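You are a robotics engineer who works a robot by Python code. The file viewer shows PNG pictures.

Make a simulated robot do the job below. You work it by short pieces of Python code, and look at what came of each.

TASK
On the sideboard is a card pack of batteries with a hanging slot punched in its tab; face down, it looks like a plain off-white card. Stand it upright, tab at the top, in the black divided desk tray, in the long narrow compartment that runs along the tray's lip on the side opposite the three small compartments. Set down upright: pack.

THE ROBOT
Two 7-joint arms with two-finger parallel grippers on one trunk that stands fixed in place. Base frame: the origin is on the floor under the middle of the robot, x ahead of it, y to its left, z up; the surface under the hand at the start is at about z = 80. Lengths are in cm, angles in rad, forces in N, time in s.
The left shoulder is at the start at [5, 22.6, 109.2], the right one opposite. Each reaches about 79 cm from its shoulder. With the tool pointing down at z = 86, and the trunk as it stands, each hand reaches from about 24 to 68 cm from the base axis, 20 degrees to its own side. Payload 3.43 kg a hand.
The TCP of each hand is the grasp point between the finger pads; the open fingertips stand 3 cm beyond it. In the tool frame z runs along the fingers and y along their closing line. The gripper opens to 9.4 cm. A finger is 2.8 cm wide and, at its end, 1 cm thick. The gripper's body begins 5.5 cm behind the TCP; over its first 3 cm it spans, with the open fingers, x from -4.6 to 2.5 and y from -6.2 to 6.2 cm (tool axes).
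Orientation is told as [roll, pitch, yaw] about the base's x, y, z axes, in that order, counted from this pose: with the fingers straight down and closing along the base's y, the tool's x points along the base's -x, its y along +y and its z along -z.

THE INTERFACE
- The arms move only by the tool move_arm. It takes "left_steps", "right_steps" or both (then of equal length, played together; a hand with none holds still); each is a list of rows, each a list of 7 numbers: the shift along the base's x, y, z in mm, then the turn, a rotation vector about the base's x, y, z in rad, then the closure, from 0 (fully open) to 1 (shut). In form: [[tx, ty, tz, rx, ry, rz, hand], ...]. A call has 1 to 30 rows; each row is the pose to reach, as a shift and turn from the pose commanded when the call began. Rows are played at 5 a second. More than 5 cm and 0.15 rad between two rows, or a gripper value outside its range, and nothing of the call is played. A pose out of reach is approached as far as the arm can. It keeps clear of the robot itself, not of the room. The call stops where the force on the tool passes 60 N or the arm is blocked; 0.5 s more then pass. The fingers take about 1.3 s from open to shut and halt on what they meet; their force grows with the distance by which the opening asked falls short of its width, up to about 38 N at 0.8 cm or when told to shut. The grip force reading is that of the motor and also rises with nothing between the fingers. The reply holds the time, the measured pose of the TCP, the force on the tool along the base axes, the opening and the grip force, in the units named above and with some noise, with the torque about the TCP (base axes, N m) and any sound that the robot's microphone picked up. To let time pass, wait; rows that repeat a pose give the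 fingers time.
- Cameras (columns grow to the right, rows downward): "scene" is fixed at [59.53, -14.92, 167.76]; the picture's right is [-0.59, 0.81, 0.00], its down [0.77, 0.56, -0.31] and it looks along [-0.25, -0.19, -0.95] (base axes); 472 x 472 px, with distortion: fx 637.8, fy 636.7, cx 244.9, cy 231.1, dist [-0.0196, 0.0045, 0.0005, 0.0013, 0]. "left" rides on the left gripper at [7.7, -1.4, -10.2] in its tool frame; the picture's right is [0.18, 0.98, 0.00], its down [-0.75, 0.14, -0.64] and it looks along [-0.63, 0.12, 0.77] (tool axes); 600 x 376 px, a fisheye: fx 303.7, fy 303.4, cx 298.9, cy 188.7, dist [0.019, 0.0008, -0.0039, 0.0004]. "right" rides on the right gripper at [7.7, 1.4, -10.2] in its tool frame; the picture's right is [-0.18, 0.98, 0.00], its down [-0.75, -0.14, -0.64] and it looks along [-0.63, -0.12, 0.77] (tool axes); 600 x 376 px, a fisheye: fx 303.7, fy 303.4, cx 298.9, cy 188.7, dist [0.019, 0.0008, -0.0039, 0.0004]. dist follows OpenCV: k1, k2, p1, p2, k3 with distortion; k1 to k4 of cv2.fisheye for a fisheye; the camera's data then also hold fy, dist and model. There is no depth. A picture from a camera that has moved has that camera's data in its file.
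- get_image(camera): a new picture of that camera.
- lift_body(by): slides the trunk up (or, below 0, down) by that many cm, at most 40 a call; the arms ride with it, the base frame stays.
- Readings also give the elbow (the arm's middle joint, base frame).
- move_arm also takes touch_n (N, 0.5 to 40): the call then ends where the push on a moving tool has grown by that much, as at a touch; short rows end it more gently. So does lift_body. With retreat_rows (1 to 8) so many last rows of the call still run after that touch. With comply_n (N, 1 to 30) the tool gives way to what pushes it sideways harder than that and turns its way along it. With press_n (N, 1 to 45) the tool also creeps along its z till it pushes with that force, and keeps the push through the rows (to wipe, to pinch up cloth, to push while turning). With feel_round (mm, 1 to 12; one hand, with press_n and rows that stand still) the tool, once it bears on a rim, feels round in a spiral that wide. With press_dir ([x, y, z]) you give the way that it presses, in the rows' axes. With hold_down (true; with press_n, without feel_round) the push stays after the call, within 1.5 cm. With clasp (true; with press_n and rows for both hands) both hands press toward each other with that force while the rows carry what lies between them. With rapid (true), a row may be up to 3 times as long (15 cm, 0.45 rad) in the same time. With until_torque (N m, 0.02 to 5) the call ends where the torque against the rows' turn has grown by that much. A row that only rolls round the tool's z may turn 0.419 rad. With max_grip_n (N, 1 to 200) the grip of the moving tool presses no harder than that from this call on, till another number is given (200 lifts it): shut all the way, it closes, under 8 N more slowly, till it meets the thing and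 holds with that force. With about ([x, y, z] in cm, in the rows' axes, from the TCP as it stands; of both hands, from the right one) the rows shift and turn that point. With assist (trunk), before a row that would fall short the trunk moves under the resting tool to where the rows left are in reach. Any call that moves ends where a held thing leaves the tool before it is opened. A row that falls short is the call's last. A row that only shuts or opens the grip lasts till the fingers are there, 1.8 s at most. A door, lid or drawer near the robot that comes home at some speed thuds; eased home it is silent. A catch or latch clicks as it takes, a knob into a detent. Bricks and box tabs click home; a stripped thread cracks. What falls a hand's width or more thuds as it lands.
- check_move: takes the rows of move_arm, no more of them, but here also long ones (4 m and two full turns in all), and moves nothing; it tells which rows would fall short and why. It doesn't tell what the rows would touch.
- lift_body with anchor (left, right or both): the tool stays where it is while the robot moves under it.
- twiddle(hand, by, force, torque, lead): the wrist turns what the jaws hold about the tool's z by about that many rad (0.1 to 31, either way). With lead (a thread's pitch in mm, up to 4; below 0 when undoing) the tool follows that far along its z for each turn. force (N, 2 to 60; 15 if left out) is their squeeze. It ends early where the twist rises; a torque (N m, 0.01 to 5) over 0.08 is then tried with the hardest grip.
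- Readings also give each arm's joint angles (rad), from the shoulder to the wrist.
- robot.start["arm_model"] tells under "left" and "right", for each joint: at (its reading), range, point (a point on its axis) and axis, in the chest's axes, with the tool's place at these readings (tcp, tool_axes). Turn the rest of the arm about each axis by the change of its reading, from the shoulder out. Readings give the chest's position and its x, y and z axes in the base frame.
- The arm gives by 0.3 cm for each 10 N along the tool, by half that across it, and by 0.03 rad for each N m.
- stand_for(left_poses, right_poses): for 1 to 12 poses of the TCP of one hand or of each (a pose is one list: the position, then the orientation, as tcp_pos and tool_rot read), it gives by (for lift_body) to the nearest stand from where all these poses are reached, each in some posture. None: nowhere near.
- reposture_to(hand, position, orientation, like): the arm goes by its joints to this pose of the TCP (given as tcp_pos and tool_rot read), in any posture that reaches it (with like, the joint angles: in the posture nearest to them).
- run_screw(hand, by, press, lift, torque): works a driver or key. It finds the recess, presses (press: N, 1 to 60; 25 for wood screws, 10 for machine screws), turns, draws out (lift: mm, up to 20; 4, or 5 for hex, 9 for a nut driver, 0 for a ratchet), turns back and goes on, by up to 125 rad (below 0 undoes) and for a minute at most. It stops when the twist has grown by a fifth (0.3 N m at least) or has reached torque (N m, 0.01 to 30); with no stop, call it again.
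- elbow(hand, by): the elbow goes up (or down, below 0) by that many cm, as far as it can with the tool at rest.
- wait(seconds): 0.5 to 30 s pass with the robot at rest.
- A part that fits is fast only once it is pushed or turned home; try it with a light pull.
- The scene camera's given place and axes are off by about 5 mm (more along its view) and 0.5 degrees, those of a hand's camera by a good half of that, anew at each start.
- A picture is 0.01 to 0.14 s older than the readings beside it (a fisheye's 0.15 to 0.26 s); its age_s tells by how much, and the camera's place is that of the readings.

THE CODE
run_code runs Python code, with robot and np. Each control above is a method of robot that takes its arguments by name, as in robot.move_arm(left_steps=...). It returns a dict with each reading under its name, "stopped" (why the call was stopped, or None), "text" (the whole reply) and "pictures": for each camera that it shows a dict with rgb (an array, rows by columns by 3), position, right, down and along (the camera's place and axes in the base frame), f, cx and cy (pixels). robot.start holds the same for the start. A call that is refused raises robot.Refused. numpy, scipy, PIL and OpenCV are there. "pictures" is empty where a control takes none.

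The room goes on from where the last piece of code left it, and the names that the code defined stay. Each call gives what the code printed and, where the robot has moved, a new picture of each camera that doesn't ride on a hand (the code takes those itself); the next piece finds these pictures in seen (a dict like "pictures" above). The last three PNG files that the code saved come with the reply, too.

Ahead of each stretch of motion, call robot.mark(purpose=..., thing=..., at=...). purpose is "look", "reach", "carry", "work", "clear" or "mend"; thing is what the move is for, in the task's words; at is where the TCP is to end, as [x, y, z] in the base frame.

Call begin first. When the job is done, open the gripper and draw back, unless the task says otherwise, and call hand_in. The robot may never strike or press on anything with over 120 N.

Request:
begin()

```text
The code runs in /workdir/runs/start0.
clock: 0.0
left_tcp_pos: [40.96, -1.5, 101.16]
left_tool_rot: [-0.001, 0.001, 0.0]
left_contact_force: [0.0, 0.6, 0.2]
left_torque: [0.01, 0.0, 0.02]
left_opening: 9.39
left_gripper_force: 0.0
left_joint angles: [1.656, 0.183, -1.319, 1.593, -1.478, 1.834, -1.709]
left_elbow: [34.95, 26.02, 112.54]
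right_tcp_pos: [41.0, -42.48, 100.8]
right_tool_rot: [-0.002, 0.001, -0.001]
right_contact_force: [0.4, 0.2, -0.3]
right_torque: [-0.02, 0.0, 0.0]
right_opening: 9.39
right_gripper_force: 0.1
right_joint angles: [-0.379, 2.077, 0.347, 1.696, 2.028, -1.443, 0.278]
right_elbow: [12.14, -48.8, 122.65]
trunk travel left (down, up): [-11.9, 14.7]
chest position: [0.04, -0.1, 109.19]
chest axes: [[1.0, 0.0, 0.0], [0.0, 1.0, 0.0], [0.0, 0.0, 1.0]]
at 0 s; pictures: scene
```

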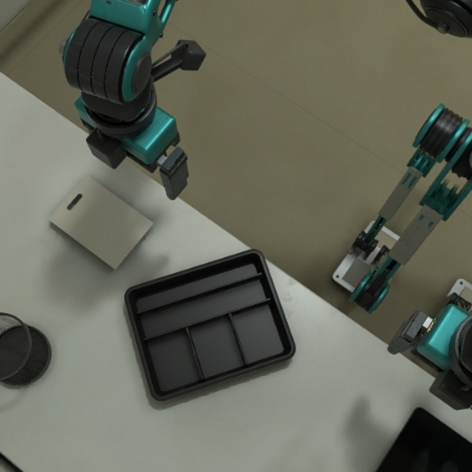

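```python
import numpy as np, cv2, json
from PIL import Image
print(robot.start.keys())
print(robot.start['arm_model'])
S=robot.start['pictures']['scene']
print({k:v for k,v in S.items() if k!='rgb'})
Image.fromarray(S['rgb']).resize((1416,1416),Image.LANCZOS).save('scene.png')
L=robot.get_image(camera='left')['pictures']['left'];R=robot.get_image(camera='right')['pictures']['right']
for n,p in (('l',L),('r',R)):
    print({k:v for k,v in p.items() if k!='rgb'})
    Image.fromarray(p['rgb']).resize((1500,940),Image.LANCZOS).save(n+'.png')
```

```text
dict_keys(['stopped', 'text', 'clock', 'left_tcp_pos', 'left_tool_rot', 'left_contact_force', 'left_torque', 'left_opening', 'left_gripper_force', 'left_joint angles', 'left_elbow', 'right_tcp_pos', 'right_tool_rot', 'right_contact_force', 'right_torque', 'right_opening', 'right_gripper_force', 'right_joint angles', 'right_elbow', 'trunk travel left (down, up)', 'chest position', 'chest axes', 'pictures', 'arm_model'])
{'left': {'at': [1.65597, 0.18256, -1.31947, 1.59261, -1.47812, 1.83469, -1.70868], 'range': [[-1.15192, 2.96706], [-0.40143, 2.56563], [-2.56563, 2.56563], [0.03491, 2.51327], [-2.86234, 2.86234], [-2.00713, 2.00713], [-3.00197, 3.00197]], 'point': [[5.0, 16.12, 0.0], [5.0, 22.56, 0.0], [13.93, 24.22, 0.76], [35.07, 26.17, 3.07], [38.29, 17.5, 5.7], [40.94, -1.62, 10.91], [40.94, -1.62, 5.41]], 'axis': [[0.0, -1.0, 0.0], [-0.0851, 0.0, 0.9964], [-0.9798, -0.1816, -0.0837], [0.1274, -0.2445, -0.9612], [-0.1327, 0.9562, -0.2608], [0.9905, 0.1374, 0.0], [0.0, 0.0001, 1.0]], 'slides': [False, False, False, False, False, False, False], 'tcp': [40.94, -1.62, -8.09], 'tool_axes': [[-1.0, 0.0001, 0.0], [0.0001, 1.0, -0.0001], [0.0, -0.0001, -1.0]]}, 'right': {'at': [-0.37874, 2.07607, 0.34732, 1.69629, 2.02737, -1.44374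, 0.27821], 'range': [[-1.15192, 2.96706], [-0.40143, 2.56563], [-2.56563, 2.56563], [0.03491, 2.51327], [-2.86234, 2.86234], [-2.00713, 2.00713], [-3.00197, 3.00197]], 'point': [[5.0, -16.12, 0.0], [5.0, -22.56, 0.0], [6.63, -30.54, 4.1], [12.41, -48.82, 13.52], [21.98, -47.94, 13.2], [41.04, -42.48, 10.67], [41.04, -42.48, 5.17]], 'axis': [[0.0, -1.0, 0.0], [-0.9291, 0.0, 0.3698], [0.179, -0.875, 0.4498], [-0.012, 0.4552, 0.8903], [0.9536, 0.273, -0.1267], [0.2752, -0.9614, 0.0], [0.0, 0.0, -1.0]], 'slides': [False, False, False, False, False, False, False], 'tcp': [41.04, -42.49, -8.33], 'tool_axes': [[-1.0, -0.0006, 0.0], [-0.0006, 1.0, 0.0], [0.0, 0.0, -1.0]]}}
{'position': array([ 59.53, -14.92, 167.76]), 'right': array([-0.5913,  0.8065,  0.    ]), 'down': array([ 0.7658,  0.5614, -0.3138]), 'along': array([-0.2531, -0.1855, -0.9495]), 'f': 637.8, 'cx': 244.9, 'cy': 231.1, 'fy': 636.7, 'dist': array([-0.0196,  0.0045,  0.0005,  0.0013,  0.    ]), 'model': 'radial', 'age_s': 0.031}
{'position': array([ 33.21,  -3.14, 111.19]), 'right': array([-0.1839,  0.9829,  0.0013]), 'down': array([0.7537, 0.1401, 0.6421]), 'along': array([ 0.6309,  0.1191, -0.7666]), 'f': 303.7, 'cx': 298.9, 'cy': 188.7, 'fy': 303.4, 'dist': array([ 0.019 ,  0.0008, -0.0039,  0.0004]), 'model': 'fisheye', 'age_s': 0.229}
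{'position': array([ 33.25, -40.86, 110.93]), 'right': array([ 1.840e-01,  9.829e-01, -2.000e-04]), 'down': array([ 0.7538, -0.141 ,  0.6418]), 'along': array([ 0.6308, -0.1182, -0.7669]), 'f': 303.7, 'cx': 298.9, 'cy': 188.7, 'fy': 303.4, 'dist': array([ 0.019 ,  0.0008, -0.0039,  0.0004]), 'model': 'fisheye', 'age_s': 0.202}
at 0 s; pictures: scene.png, l.png, r.png
```

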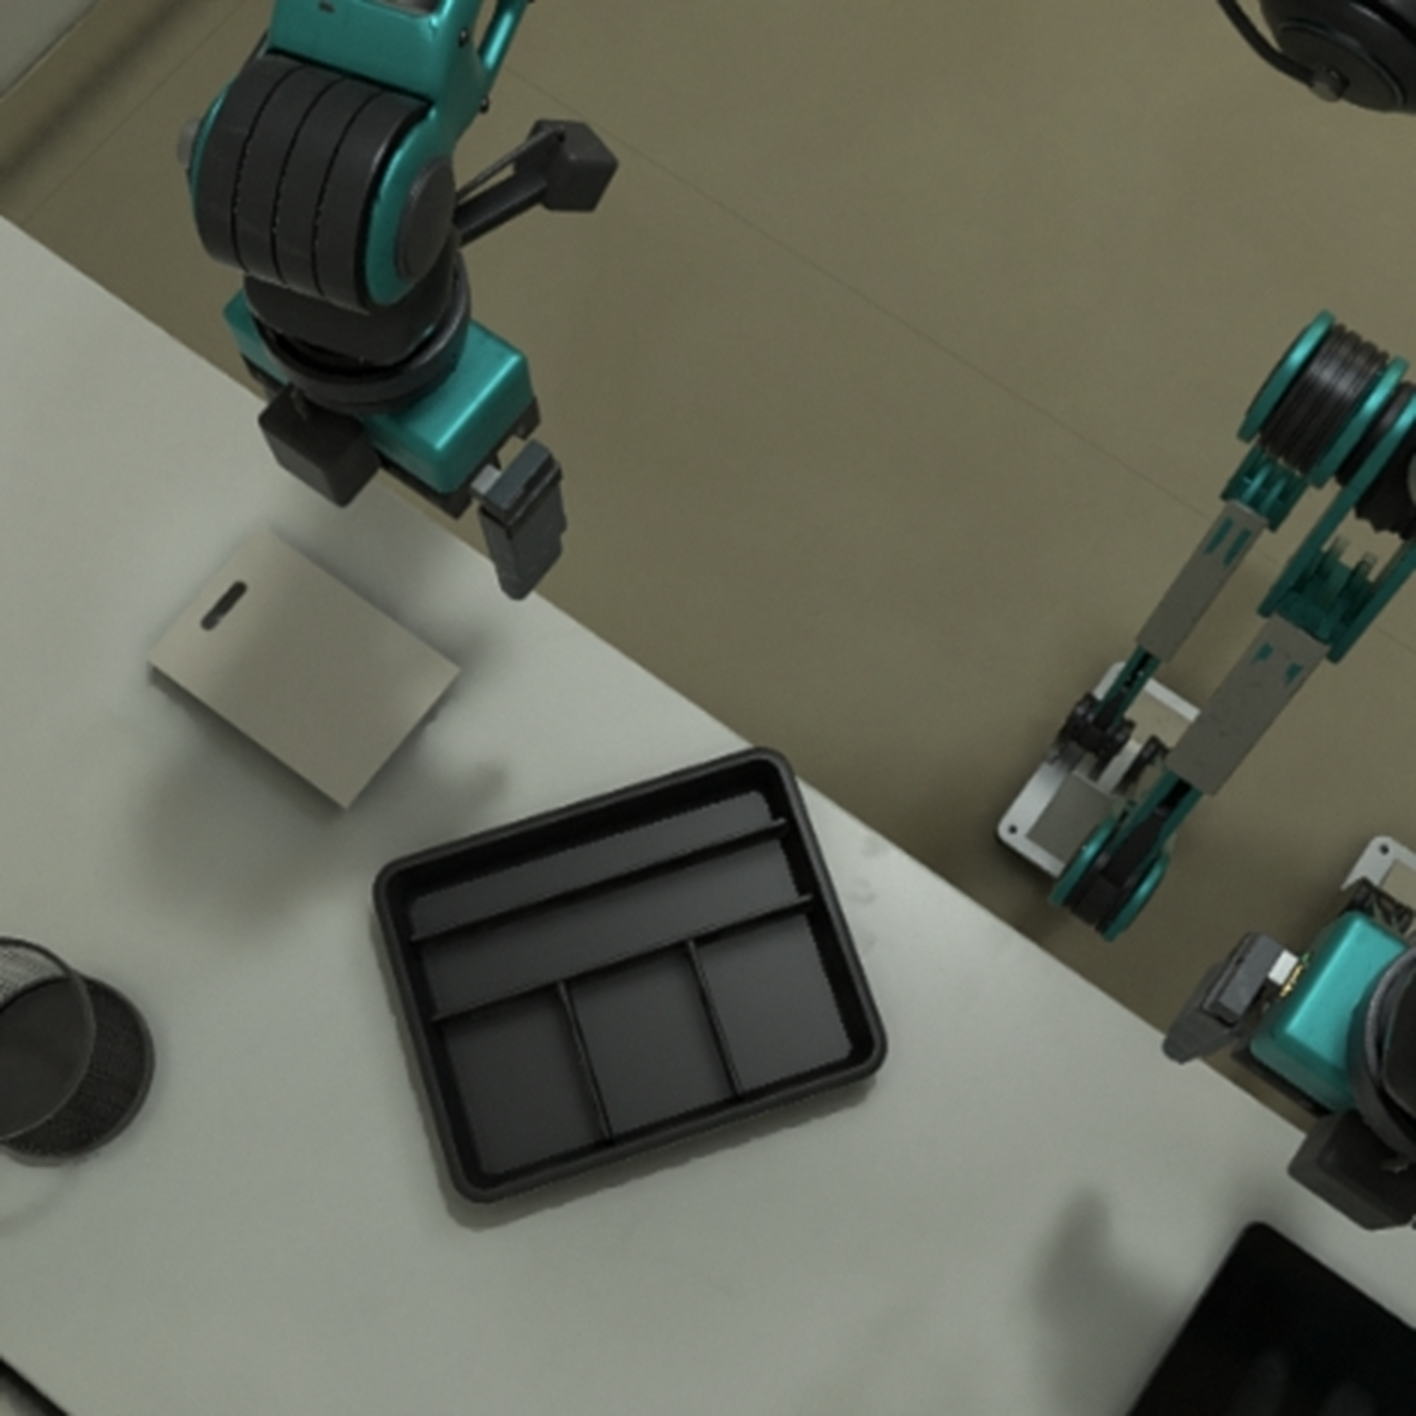

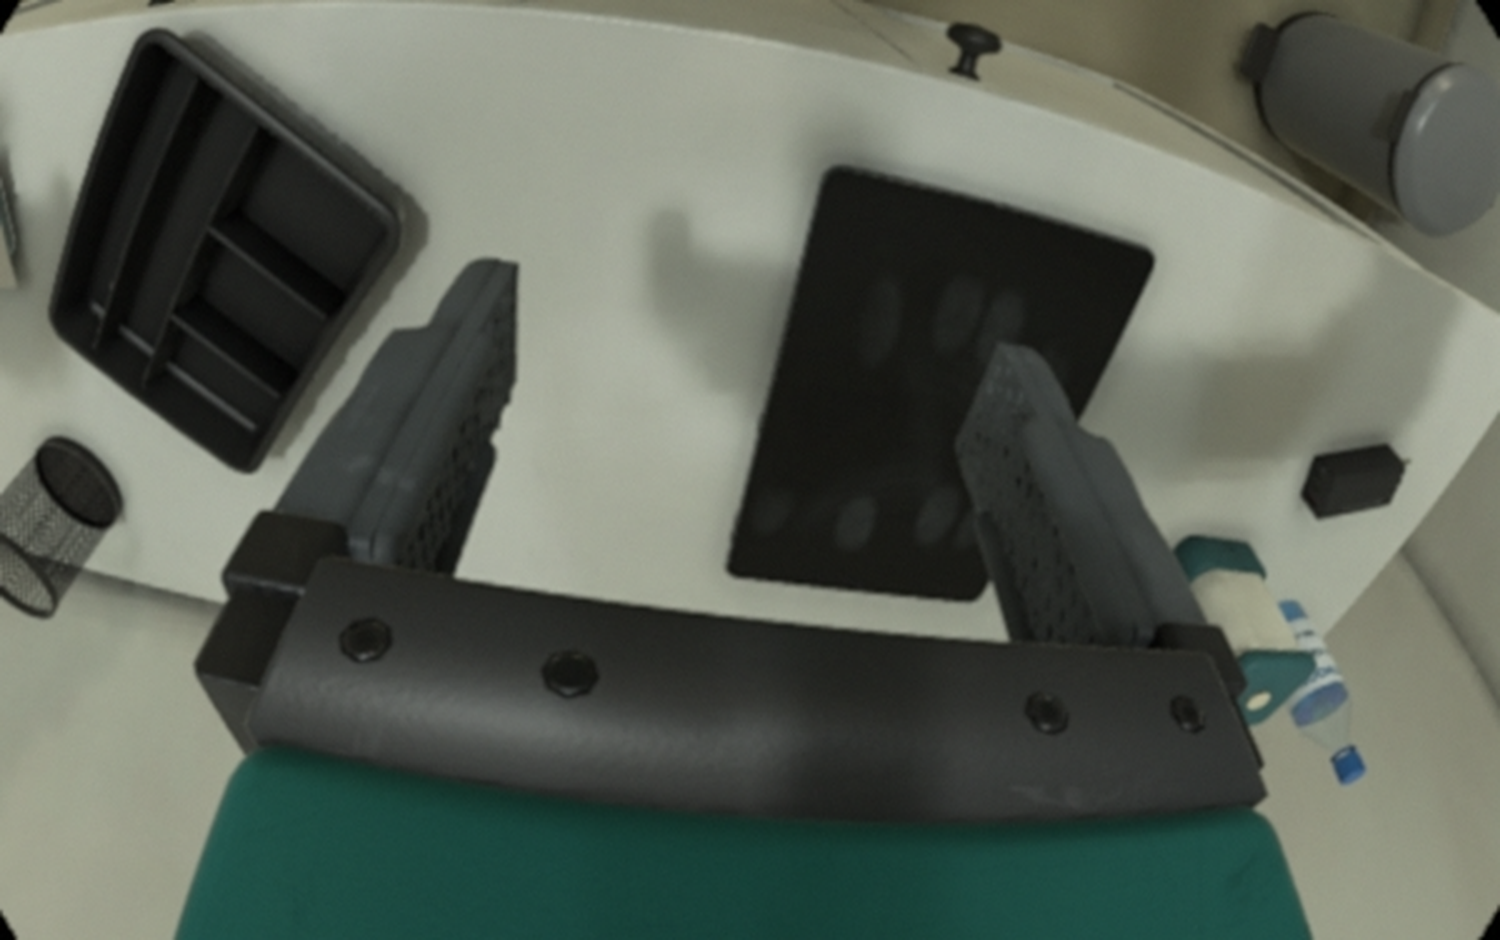

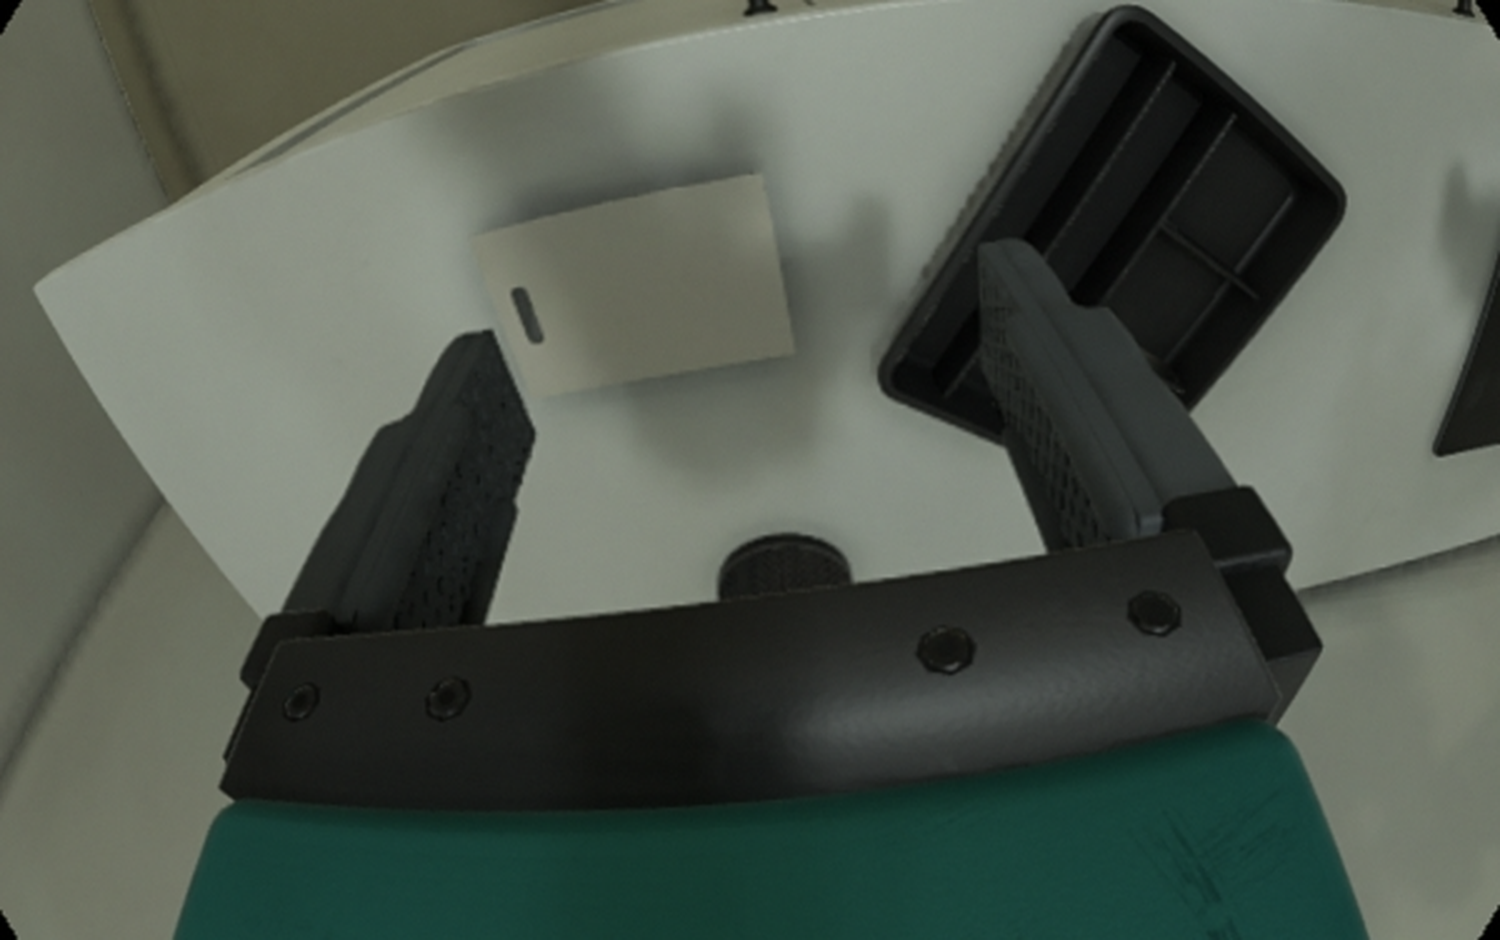

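```python
def K(p): return np.array([[p['f'],0,p['cx']],[0,p['fy'],p['cy']],[0,0,1.]])
def ray(p,uv):
    a=np.array(uv,float).reshape(1,1,2)
    if p['model']=='fisheye': n=cv2.fisheye.undistortPoints(a,K(p),np.array(p['dist']))
    else: n=cv2.undistortPoints(a,K(p),np.array(p['dist']))
    x,y=n.ravel(); d=x*p['right']+y*p['down']+p['along']; return d/np.linalg.norm(d)
def onz(p,uv,z):
    d=ray(p,uv); return p['position']+d*(z-p['position'][2])/d[2]
def proj(p,X):
    X=np.atleast_2d(np.array(X,float))-p['position']
    c=np.stack([X@p['right'],X@p['down'],X@p['along']],1).reshape(-1,1,3)
    if p['model']=='fisheye': o,_=cv2.fisheye.projectPoints(c,np.zeros(3),np.zeros(3),K(p),np.array(p['dist']))
    else: o,_=cv2.projectPoints(c,np.zeros(3),np.zeros(3),K(p),np.array(p['dist']))
    return o.reshape(-1,2)
def tri(*obs):
    A=np.zeros((3,3));b=np.zeros(3)
    for p,uv in obs:
        d=ray(p,uv);M=np.eye(3)-np.outer(d,d);A+=M;b+=M@p['position']
    X=np.linalg.solve(A,b)
    return X,[round(float(np.linalg.norm(np.cross(X-p['position'],ray(p,uv)))),2) for p,uv in obs]
def crop(p,box,s,name,gamma=1.0,grid=10):
    x0,y0,x1,y1=box
    im=p['rgb'][y0:y1,x0:x1].astype(float)/255
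    im=(np.clip(im,0,1)**gamma*255).astype(np.uint8)
    im=cv2.resize(im,None,fx=s,fy=s,interpolation=cv2.INTER_CUBIC)
    for x in range((x0//grid+1)*grid,x1,grid):
        X=int((x-x0+.5)*s);cv2.line(im,(X,0),(X,8),(255,255,0),1);cv2.putText(im,str(x),(X-12,20),0,.4,(255,255,0),1)
    for y in range((y0//grid+1)*grid,y1,grid):
        Y=int((y-y0+.5)*s);cv2.line(im,(0,Y),(8,Y),(255,255,0),1);cv2.putText(im,str(y),(10,Y+4),0,.4,(255,255,0),1)
    Image.fromarray(im).save(name)
np.set_printoptions(precision=2,suppress=True)
s3=lambda u,v:((u+.5)/3-.5,(v+.5)/3-.5)
s25=lambda u,v:((u+.5)/2.5-.5,(v+.5)/2.5-.5)
for n,a,b in [('tab near',(268,524),(473,238)),('bot near',(461,669),(761,173)),('bot far',(345,808),(794,352)),('tab far',(148,660),(538,400)),('slot',(224,605),(527,315))]:
    print(n,tri((S,s3(*a)),(R,s25(*b))))
for n,a,b,c in [('div1 near end',(786,823),(1172,63),(200,70)),('div2 near end',(812,899),(1234,114),(258,125)),('T1',(692,942),(1163,224),(210,230))]:
    print(n,tri((S,s3(*a)),(R,s25(*b))),tri((S,s3(*a)),(R,s25(*b)),(L,s25(*c))))
crop(S,(35,160,175,285),8,'a.png')
crop(L,(0,0,190,200),6,'b.png',0.55)
crop(S,(110,235,310,420),7,'c.png',0.55)
```

```text
tab near (array([ 42.84, -55.43,  80.57]), [0.44, 0.44])
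bot near (array([ 42.88, -42.64,  81.07]), [0.66, 0.66])
bot far (array([ 51.54, -42.68,  80.99]), [0.66, 0.66])
tab far (array([ 51.73, -55.34,  80.74]), [0.47, 0.47])
slot (array([ 47.32, -54.46,  80.24]), [0.49, 0.49])
div1 near end (array([ 39.83, -25.65,  82.5 ]), [0.74, 0.74]) (array([ 39.72, -25.57,  82.17]), [0.83, 0.67, 0.22])
div2 near end (array([ 42.01, -22.6 ,  82.56]), [0.76, 0.76]) (array([ 42.01, -22.5 ,  82.34]), [0.79, 0.74, 0.1])
T1 (array([ 46.88, -25.73,  82.41]), [0.75, 0.75]) (array([ 46.93, -25.72,  82.45]), [0.72, 0.78, 0.12])
at 0 s; pictures: a.png, b.png, c.png
```

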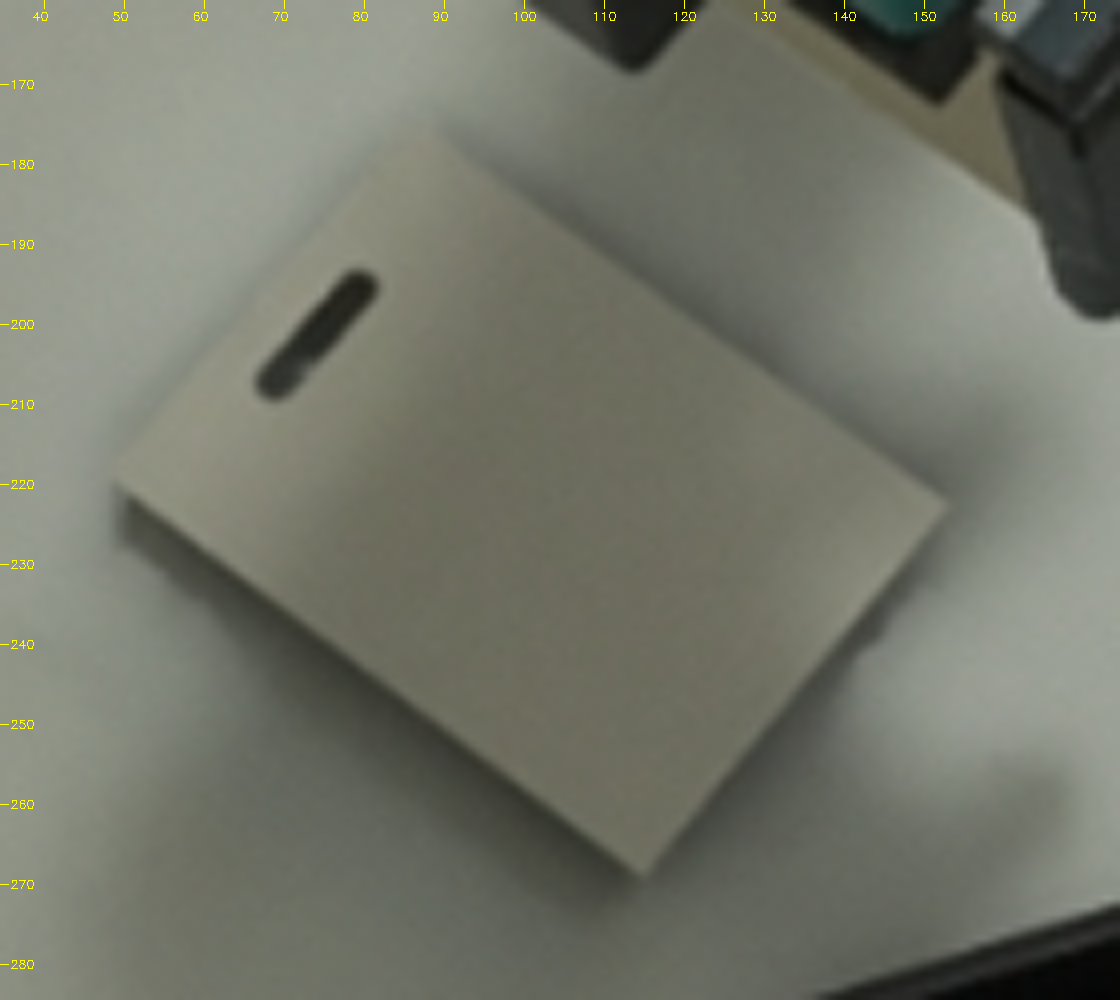

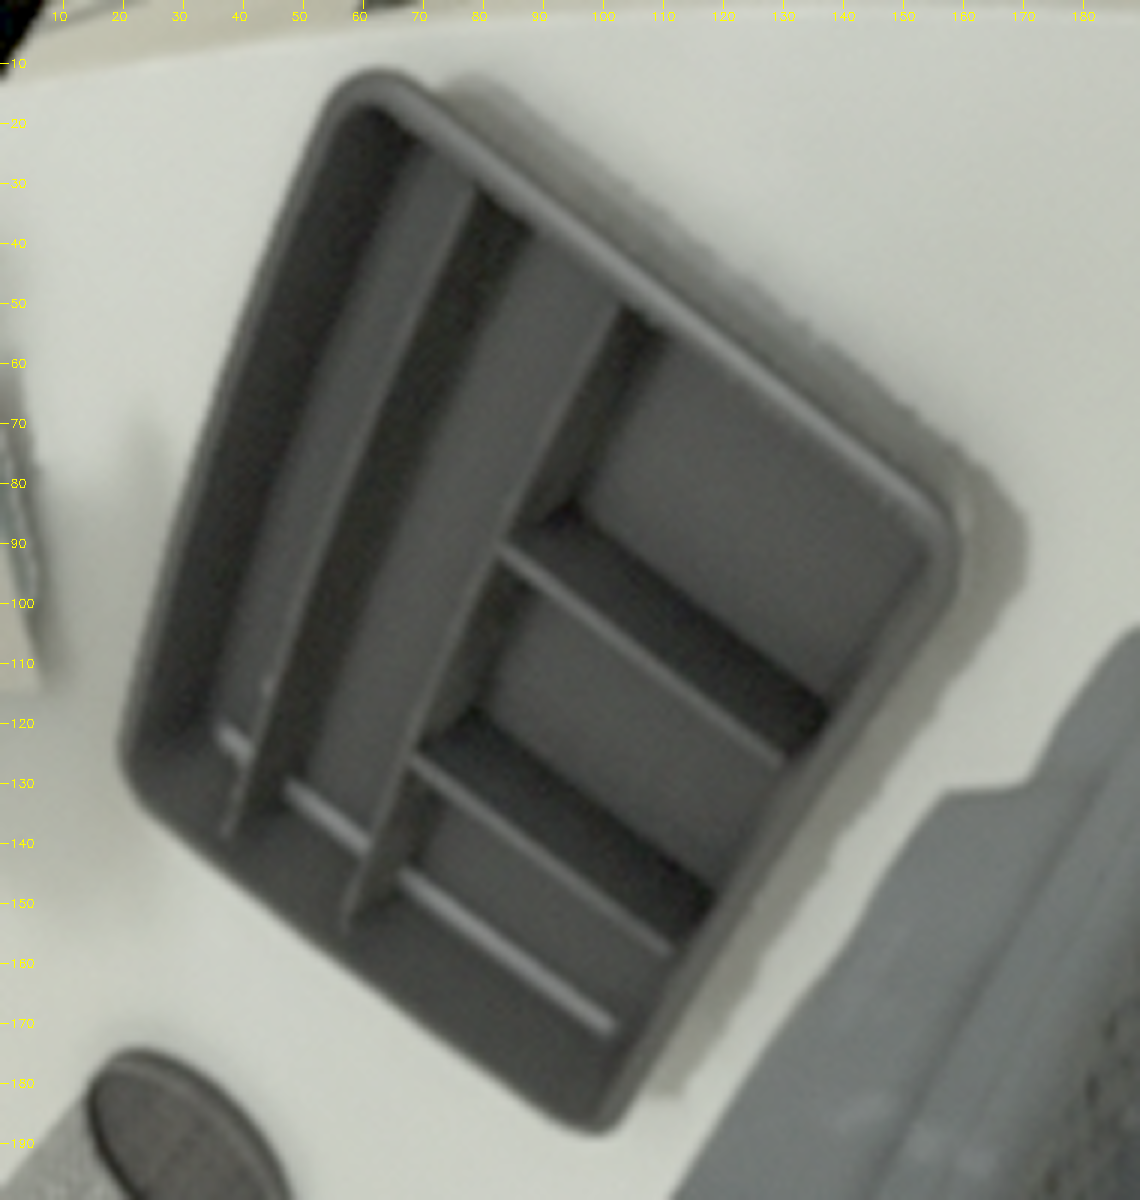

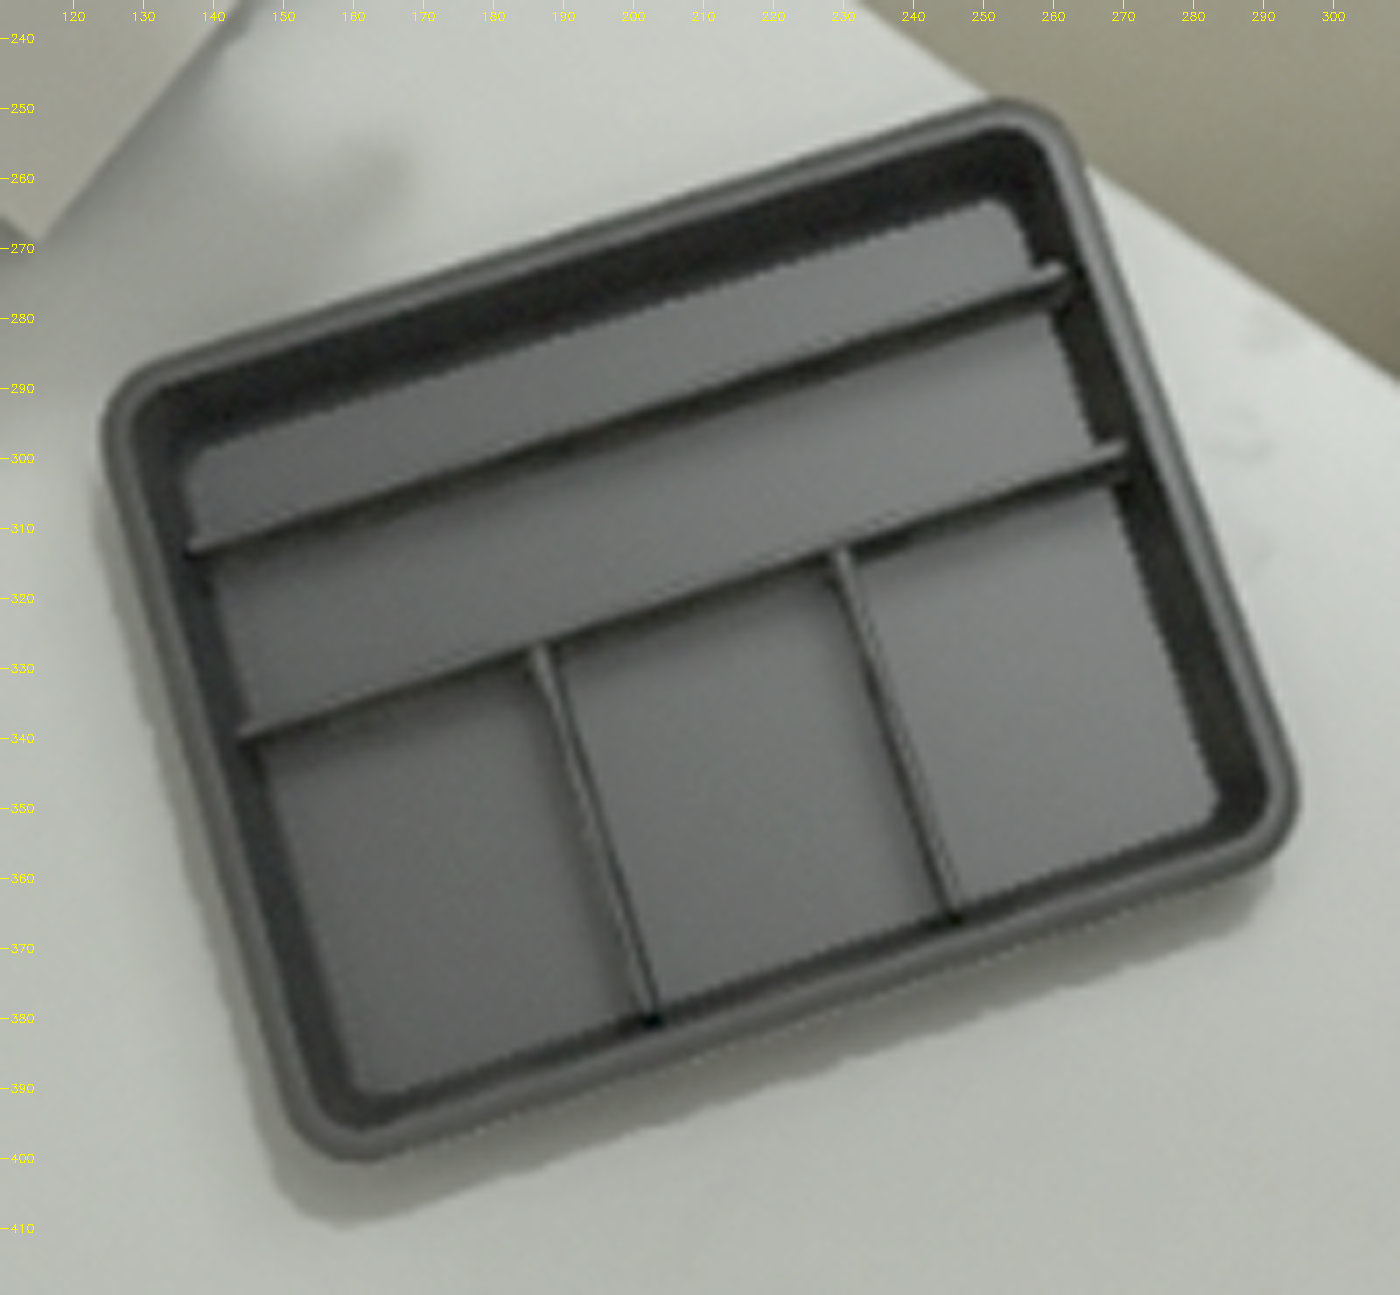

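```python
def avg(cam,n=6):
    ps=[robot.get_image(camera=cam)['pictures'][cam] for _ in range(n)]
    p=dict(ps[0]); p['rgb']=np.mean([q['rgb'].astype(float) for q in ps],0).round().astype(np.uint8)
    p['f32']=np.mean([q['rgb'].astype(np.float32) for q in ps],0)
    for k in('position','right','down','along'): p[k]=np.mean([q[k] for q in ps],0)
    print(cam,p['position'],np.std([q['position'] for q in ps],0))
    return p
S0=avg('scene');L0=avg('left');R0=avg('right')
crop(L0,(0,40,60,135),12,'a.png',0.9)
crop(R0,(175,55,335,175),8,'b.png',0.8)
crop(R0,(340,0,550,190),6,'c.png',0.5)
```

```text
scene [ 59.53 -14.92 167.76] [0. 0. 0.]
left [ 33.21  -3.14 111.19] [0. 0. 0.]
right [ 33.25 -40.86 110.93] [0. 0. 0.]
at 0 s; pictures: a.png, b.png, c.png
```

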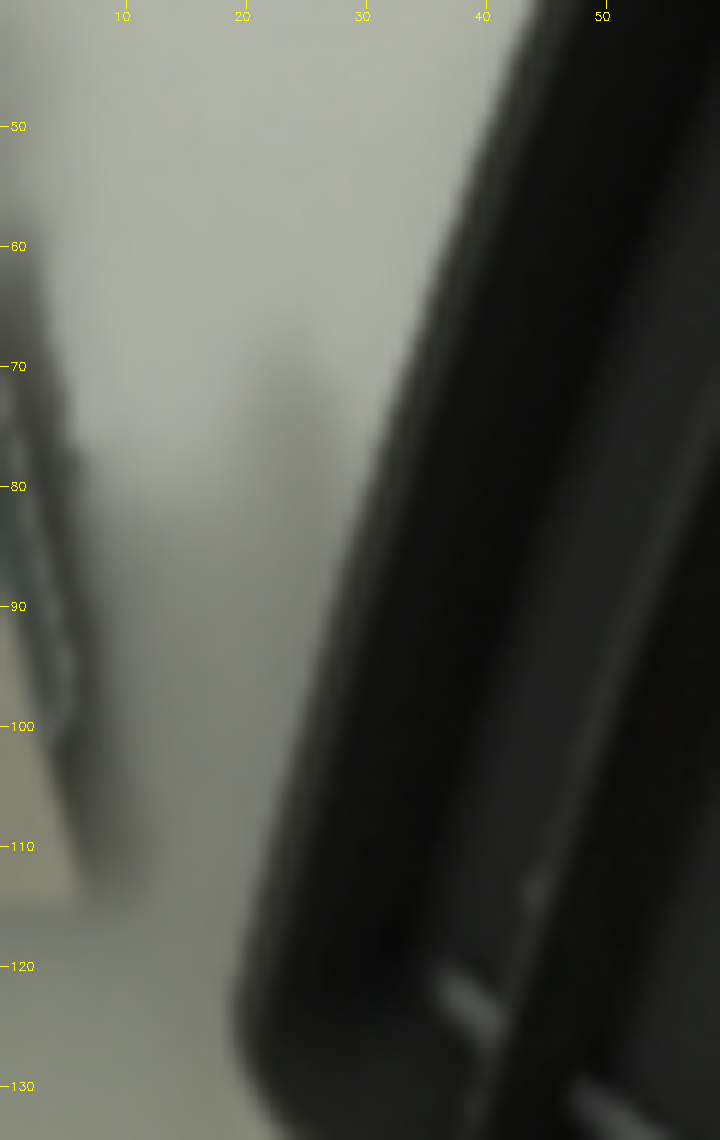

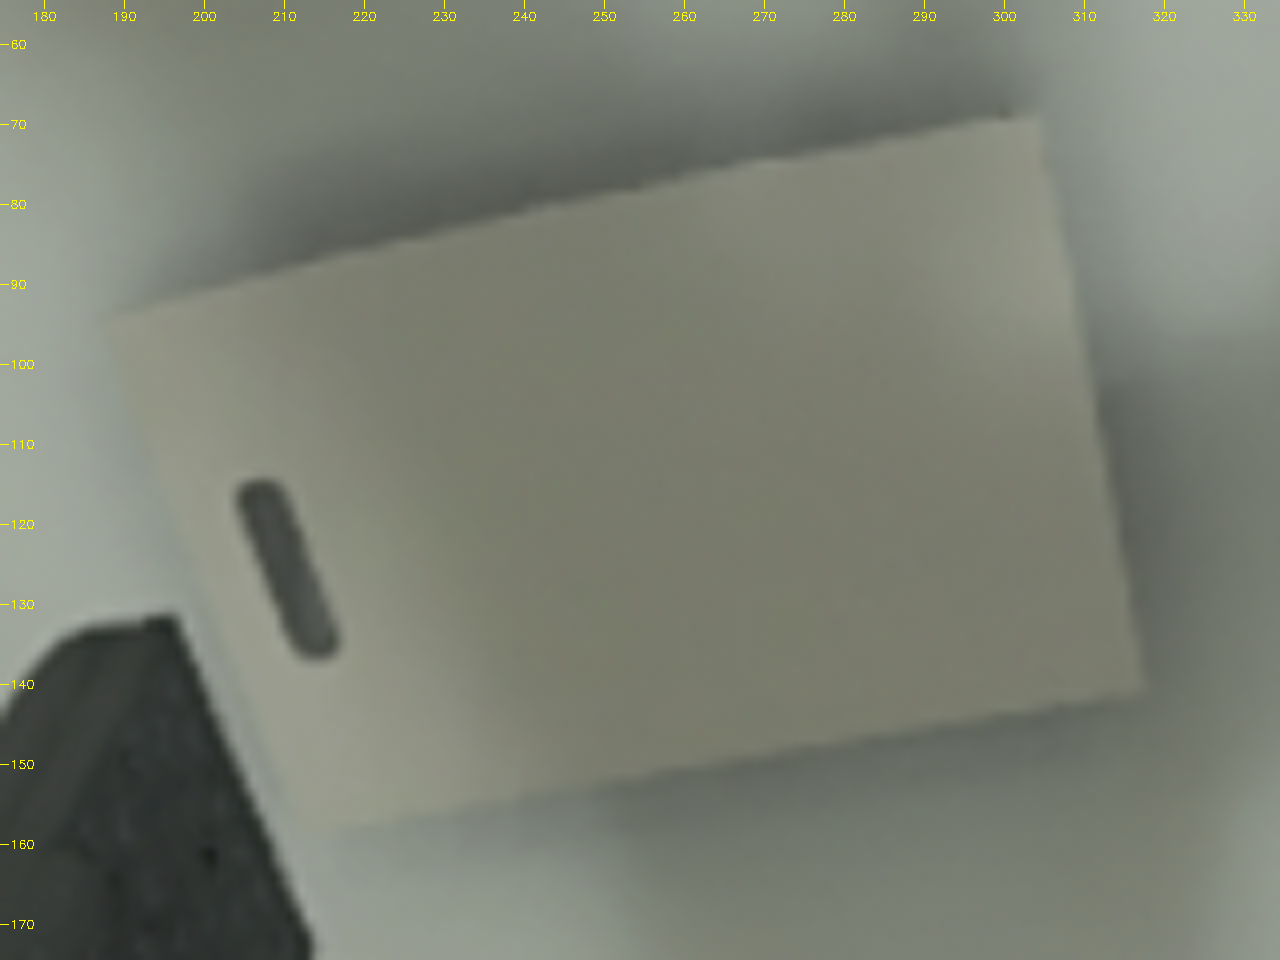

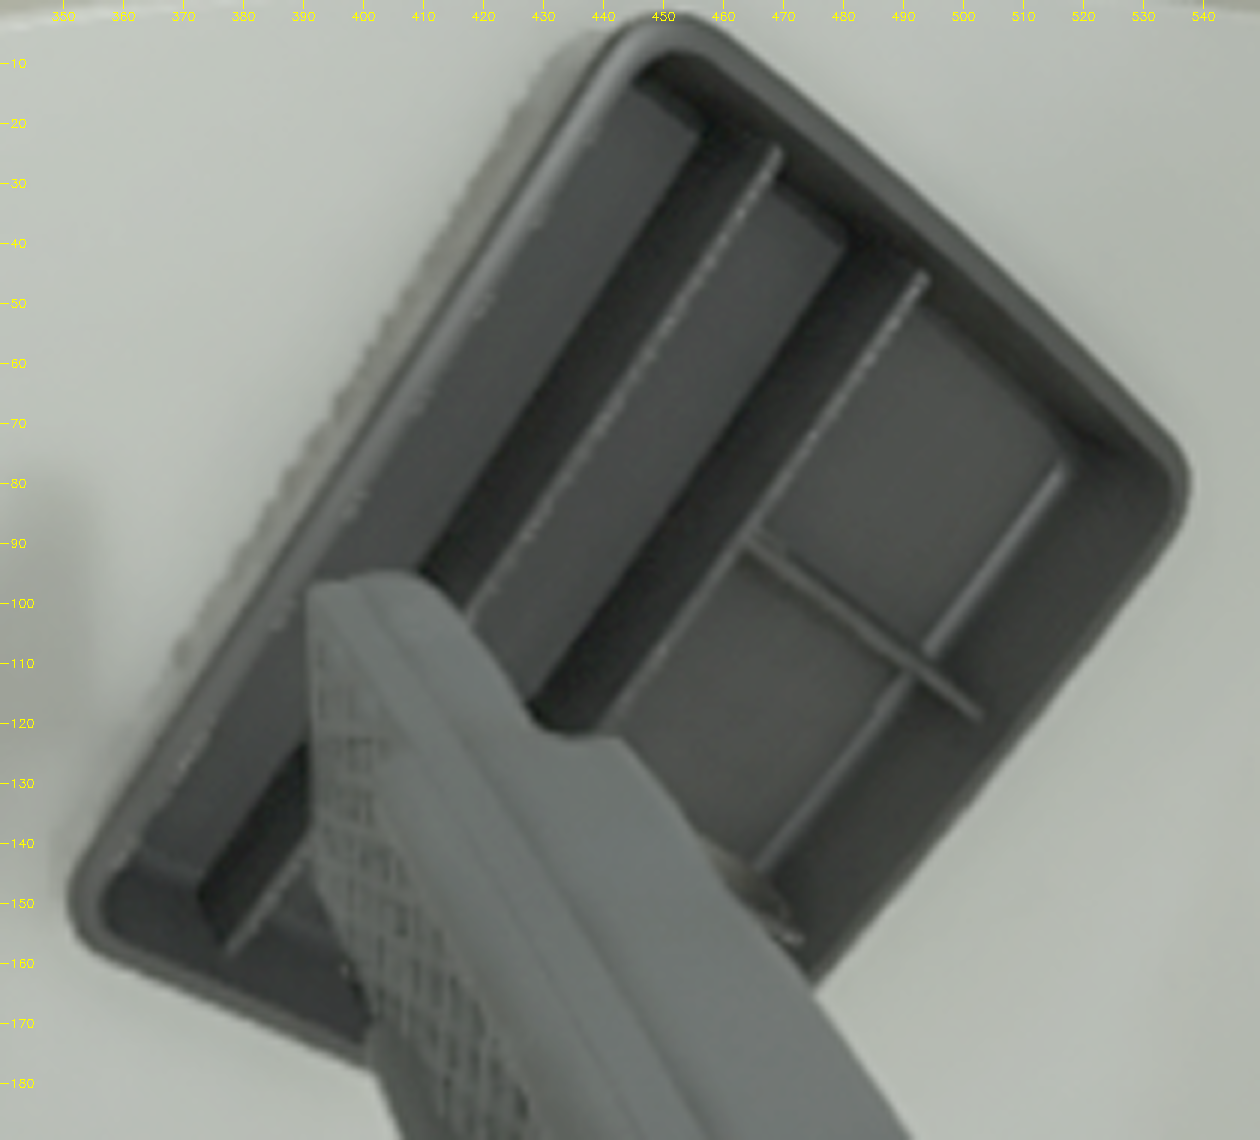

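```python
from scipy.optimize import least_squares
from scipy.spatial.transform import Rotation as Rot
def pert(p,d):
    q=dict(p);Rm=Rot.from_rotvec(d[3:]).as_matrix()
    q['position']=p['position']+d[:3]
    for k in('right','down','along'): q[k]=Rm@p[k]
    return q
pts={'bf':{'S':(114.8,269.3),'R':(317.7,140.7),'L':(7,115)},
'bn':{'S':(153.3,222.6),'R':(304.2,68.6)},
'tn':{'S':(88,174.5),'R':(187,94)},
'tf':{'S':(48.7,219.8),'R':(212.5,158.7)},
'slot':{'S':(74.2,201.4),'R':(210.4,125.6)},
'd1n':{'S':(261.5,273),'R':(469,24.5)},
'd1f':{'S':(137,312.5),'R':(377.7,158),'L':(37.3,138.5)},
'd2n':{'S':(270,298.5),'R':(493.5,45.5)},
'd2f':{'S':(143.8,340),'L':(57,154)},
'T1':{'S':(229.3,312.5),'R':(463.3,88.7),'L':(82.7,90.5)},
'T2':{'S':(186.3,326.5),'L':(67.8,125.5)}}
cams={'S':S0,'R':R0,'L':L0}
names=list(pts)
X0=np.array([tri(*[(cams[c],uv) for c,uv in pts[n].items()])[0] for n in names])
sig={'S':[.5,.5,.8]+[.008]*3,'R':[.25]*3+[.0045]*3,'L':[.25]*3+[.0045]*3}
def res(v):
    cs={c:pert(cams[c],v[6*i:6*i+6]) for i,c in enumerate('SRL')};X=v[18:].reshape(-1,3);r=[]
    for i,c in enumerate('SRL'): r+=list(v[6*i:6*i+6]/sig[c])
    for n,x in zip(names,X):
        for c,uv in pts[n].items(): r+=list((proj(cs[c],x)[0]-uv)/.5)
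    return np.array(r)
o=least_squares(res,np.r_[np.zeros(18),X0.ravel()])
print(o.cost,np.round(o.x[:18].reshape(3,6)*[1,1,1,57,57,57],2))
P=dict(zip(names,o.x[18:].reshape(-1,3)))
for n in names: print(n,P[n])
Sc,Rc,Lc=[pert(cams[c],o.x[6*i:6*i+6]) for i,c in enumerate('SRL')]
for a,b in(('bf','bn'),('tf','tn'),('bf','tf'),('bn','tn'),('d1n','d1f'),('d1f','d2f')): print(a,b,np.linalg.norm(P[a]-P[b]))
for z in (80.5,81,81.5):
    print(z,[onz(R0,pts[n]['R'],z) for n in('bf','bn','tn','tf')])
# divider foot
print(tri((Rc,(372,148.5)),(Lc,(47,130))), tri((Rc,(457,21)),(Sc,(258,277))))
print('T1 foot',onz(Lc,(95,83.5),80.2),onz(Lc,(95,83.5),79.5))
```

```text
3.7032472010666733 [[-0.34  0.3   0.    0.29  0.38 -0.12]
 [ 0.26 -0.08  0.03  0.02 -0.13 -0.06]
 [-0.18  0.   -0.03 -0.02  0.1  -0.1 ]]
bf [ 50.94 -42.11  82.09]
bn [ 42.45 -42.08  82.3 ]
tn [ 42.33 -54.28  82.57]
tf [ 50.9  -54.48  82.14]
slot [ 46.64 -53.24  82.22]
d1n [ 39.49 -25.34  82.77]
d1f [ 53.88 -35.63  82.9 ]
d2n [ 41.71 -22.32  82.82]
d2f [ 56.21 -32.59  82.8 ]
T1 [ 46.5  -25.64  82.69]
T2 [ 51.43 -29.15  82.74]
bf bn 8.49176769760774
tf tn 8.57909866675073
bf tf 12.37264077321536
bn tn 12.199142536797051
d1n d1f 17.68808717995497
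d1f d2f 3.823889167428691
80.5 [array([ 51.52, -42.06,  80.5 ]), array([ 42.67, -42.08,  80.5 ]), array([ 42.64, -55.15,  80.5 ]), array([ 51.54, -55.18,  80.5 ])]
81 [array([ 51.22, -42.04,  81.  ]), array([ 42.52, -42.06,  81.  ]), array([ 42.49, -54.92,  81.  ]), array([ 51.24, -54.95,  81.  ])]
81.5 [array([ 50.92, -42.02,  81.5 ]), array([ 42.36, -42.04,  81.5 ]), array([ 42.33, -54.68,  81.5 ]), array([ 50.94, -54.71,  81.5 ])]
(array([ 54.11, -35.81,  80.37]), [0.05, 0.05]) (array([ 39.64, -25.62,  80.53]), [0.09, 0.09])
T1 foot [ 46.66 -25.49  80.2 ] [ 46.96 -25.99  79.5 ]
at 0 s; pictures: none, as the robot has not moved
```

```python
u=P['d1f']-P['d1n'];u[2]=0;u/=np.linalg.norm(u);nrm=np.array([-u[1],u[0],0]);mid=(P['d1f']+P['d1n'])/2
print(u,nrm,mid,np.degrees(np.arctan2(u[1],u[0])))
# brightness profile across the tray for each camera, as function of n at plane z
from scipy.ndimage import map_coordinates
import matplotlib; matplotlib.use('Agg')
```

```text
[ 0.81 -0.58  0.  ] [0.58 0.81 0.  ] [ 46.68 -30.48  82.83] -35.55008623832449
Traceback (most recent call last):
  File "code5", line 6, in <module>
    import matplotlib; matplotlib.use('Agg')
    ^^^^^^^^^^^^^^^^^
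ModuleNotFoundError: No module named 'matplotlib'
at 0 s; pictures: none, as the robot has not moved
```

```python
from scipy.ndimage import map_coordinates
R00=np.diag([-1.,1,-1])
def Rtool(rpy): return Rot.from_euler('xyz',rpy).as_matrix()@R00
def rect(p,O,a,b,ra,rb,s=60,gamma=.6):
    A,B=np.meshgrid(np.arange(ra[0],ra[1],1/s),np.arange(rb[0],rb[1],1/s))
    X=np.array(O)+A[...,None]*a+B[...,None]*b
    uv=proj(p,X.reshape(-1,3)).reshape(A.shape+(2,)).astype(np.float32)
    src=p.get('f32',p['rgb'].astype(np.float32))
    im=cv2.remap(src,uv[...,0],uv[...,1],cv2.INTER_CUBIC)
    im=(np.clip(im/255,0,1)**gamma*255).astype(np.uint8)
    for x in range(int(np.ceil(ra[0])),int(ra[1])+1):
        X_=int((x-ra[0])*s);cv2.putText(im,str(x),(X_-6,14),0,.4,(255,255,0),1)
        for y in range(int(np.ceil(rb[0])),int(rb[1])+1):
            Y=int((y-rb[0])*s);cv2.circle(im,(X_,Y),1,(255,0,0),-1)
    for y in range(int(np.ceil(rb[0])),int(rb[1])+1):
        cv2.putText(im,str(y),(2,int((y-rb[0])*s)+4),0,.4,(255,255,0),1)
    return im
T=np.array([41.04,-42.49,100.85]);Rt=R00
ims=[rect(R0,T+Rt[:,1]*sg*4.7,Rt[:,0],Rt[:,2],(-4,4),(-6,5),70,.5) for sg in(-1,1)]
Image.fromarray(np.hstack(ims)).save('a.png')
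O=np.r_[mid[:2],82.8]
ims=[rect(c,O,nrm,u,(-6,3),(-11,11),45,.5) for c in(Sc,Rc,Lc)]
Image.fromarray(np.hstack(ims)).save('b.png')
for c in(Sc,Rc,Lc): print((c['position']-O)@nrm,(c['position']-O)@u,c['position'][2]-82.8)
crop(S0,(130,120,210,210),10,'c.png',.6)
```

```text
20.174199571107867 0.9507015343449735 84.96265221404336
-16.162082012740726 -4.636684432946422 28.15776271008002
14.31360185392561 -27.008362728365295 28.361977588640215
at 0 s; pictures: a.png, b.png, c.png
```

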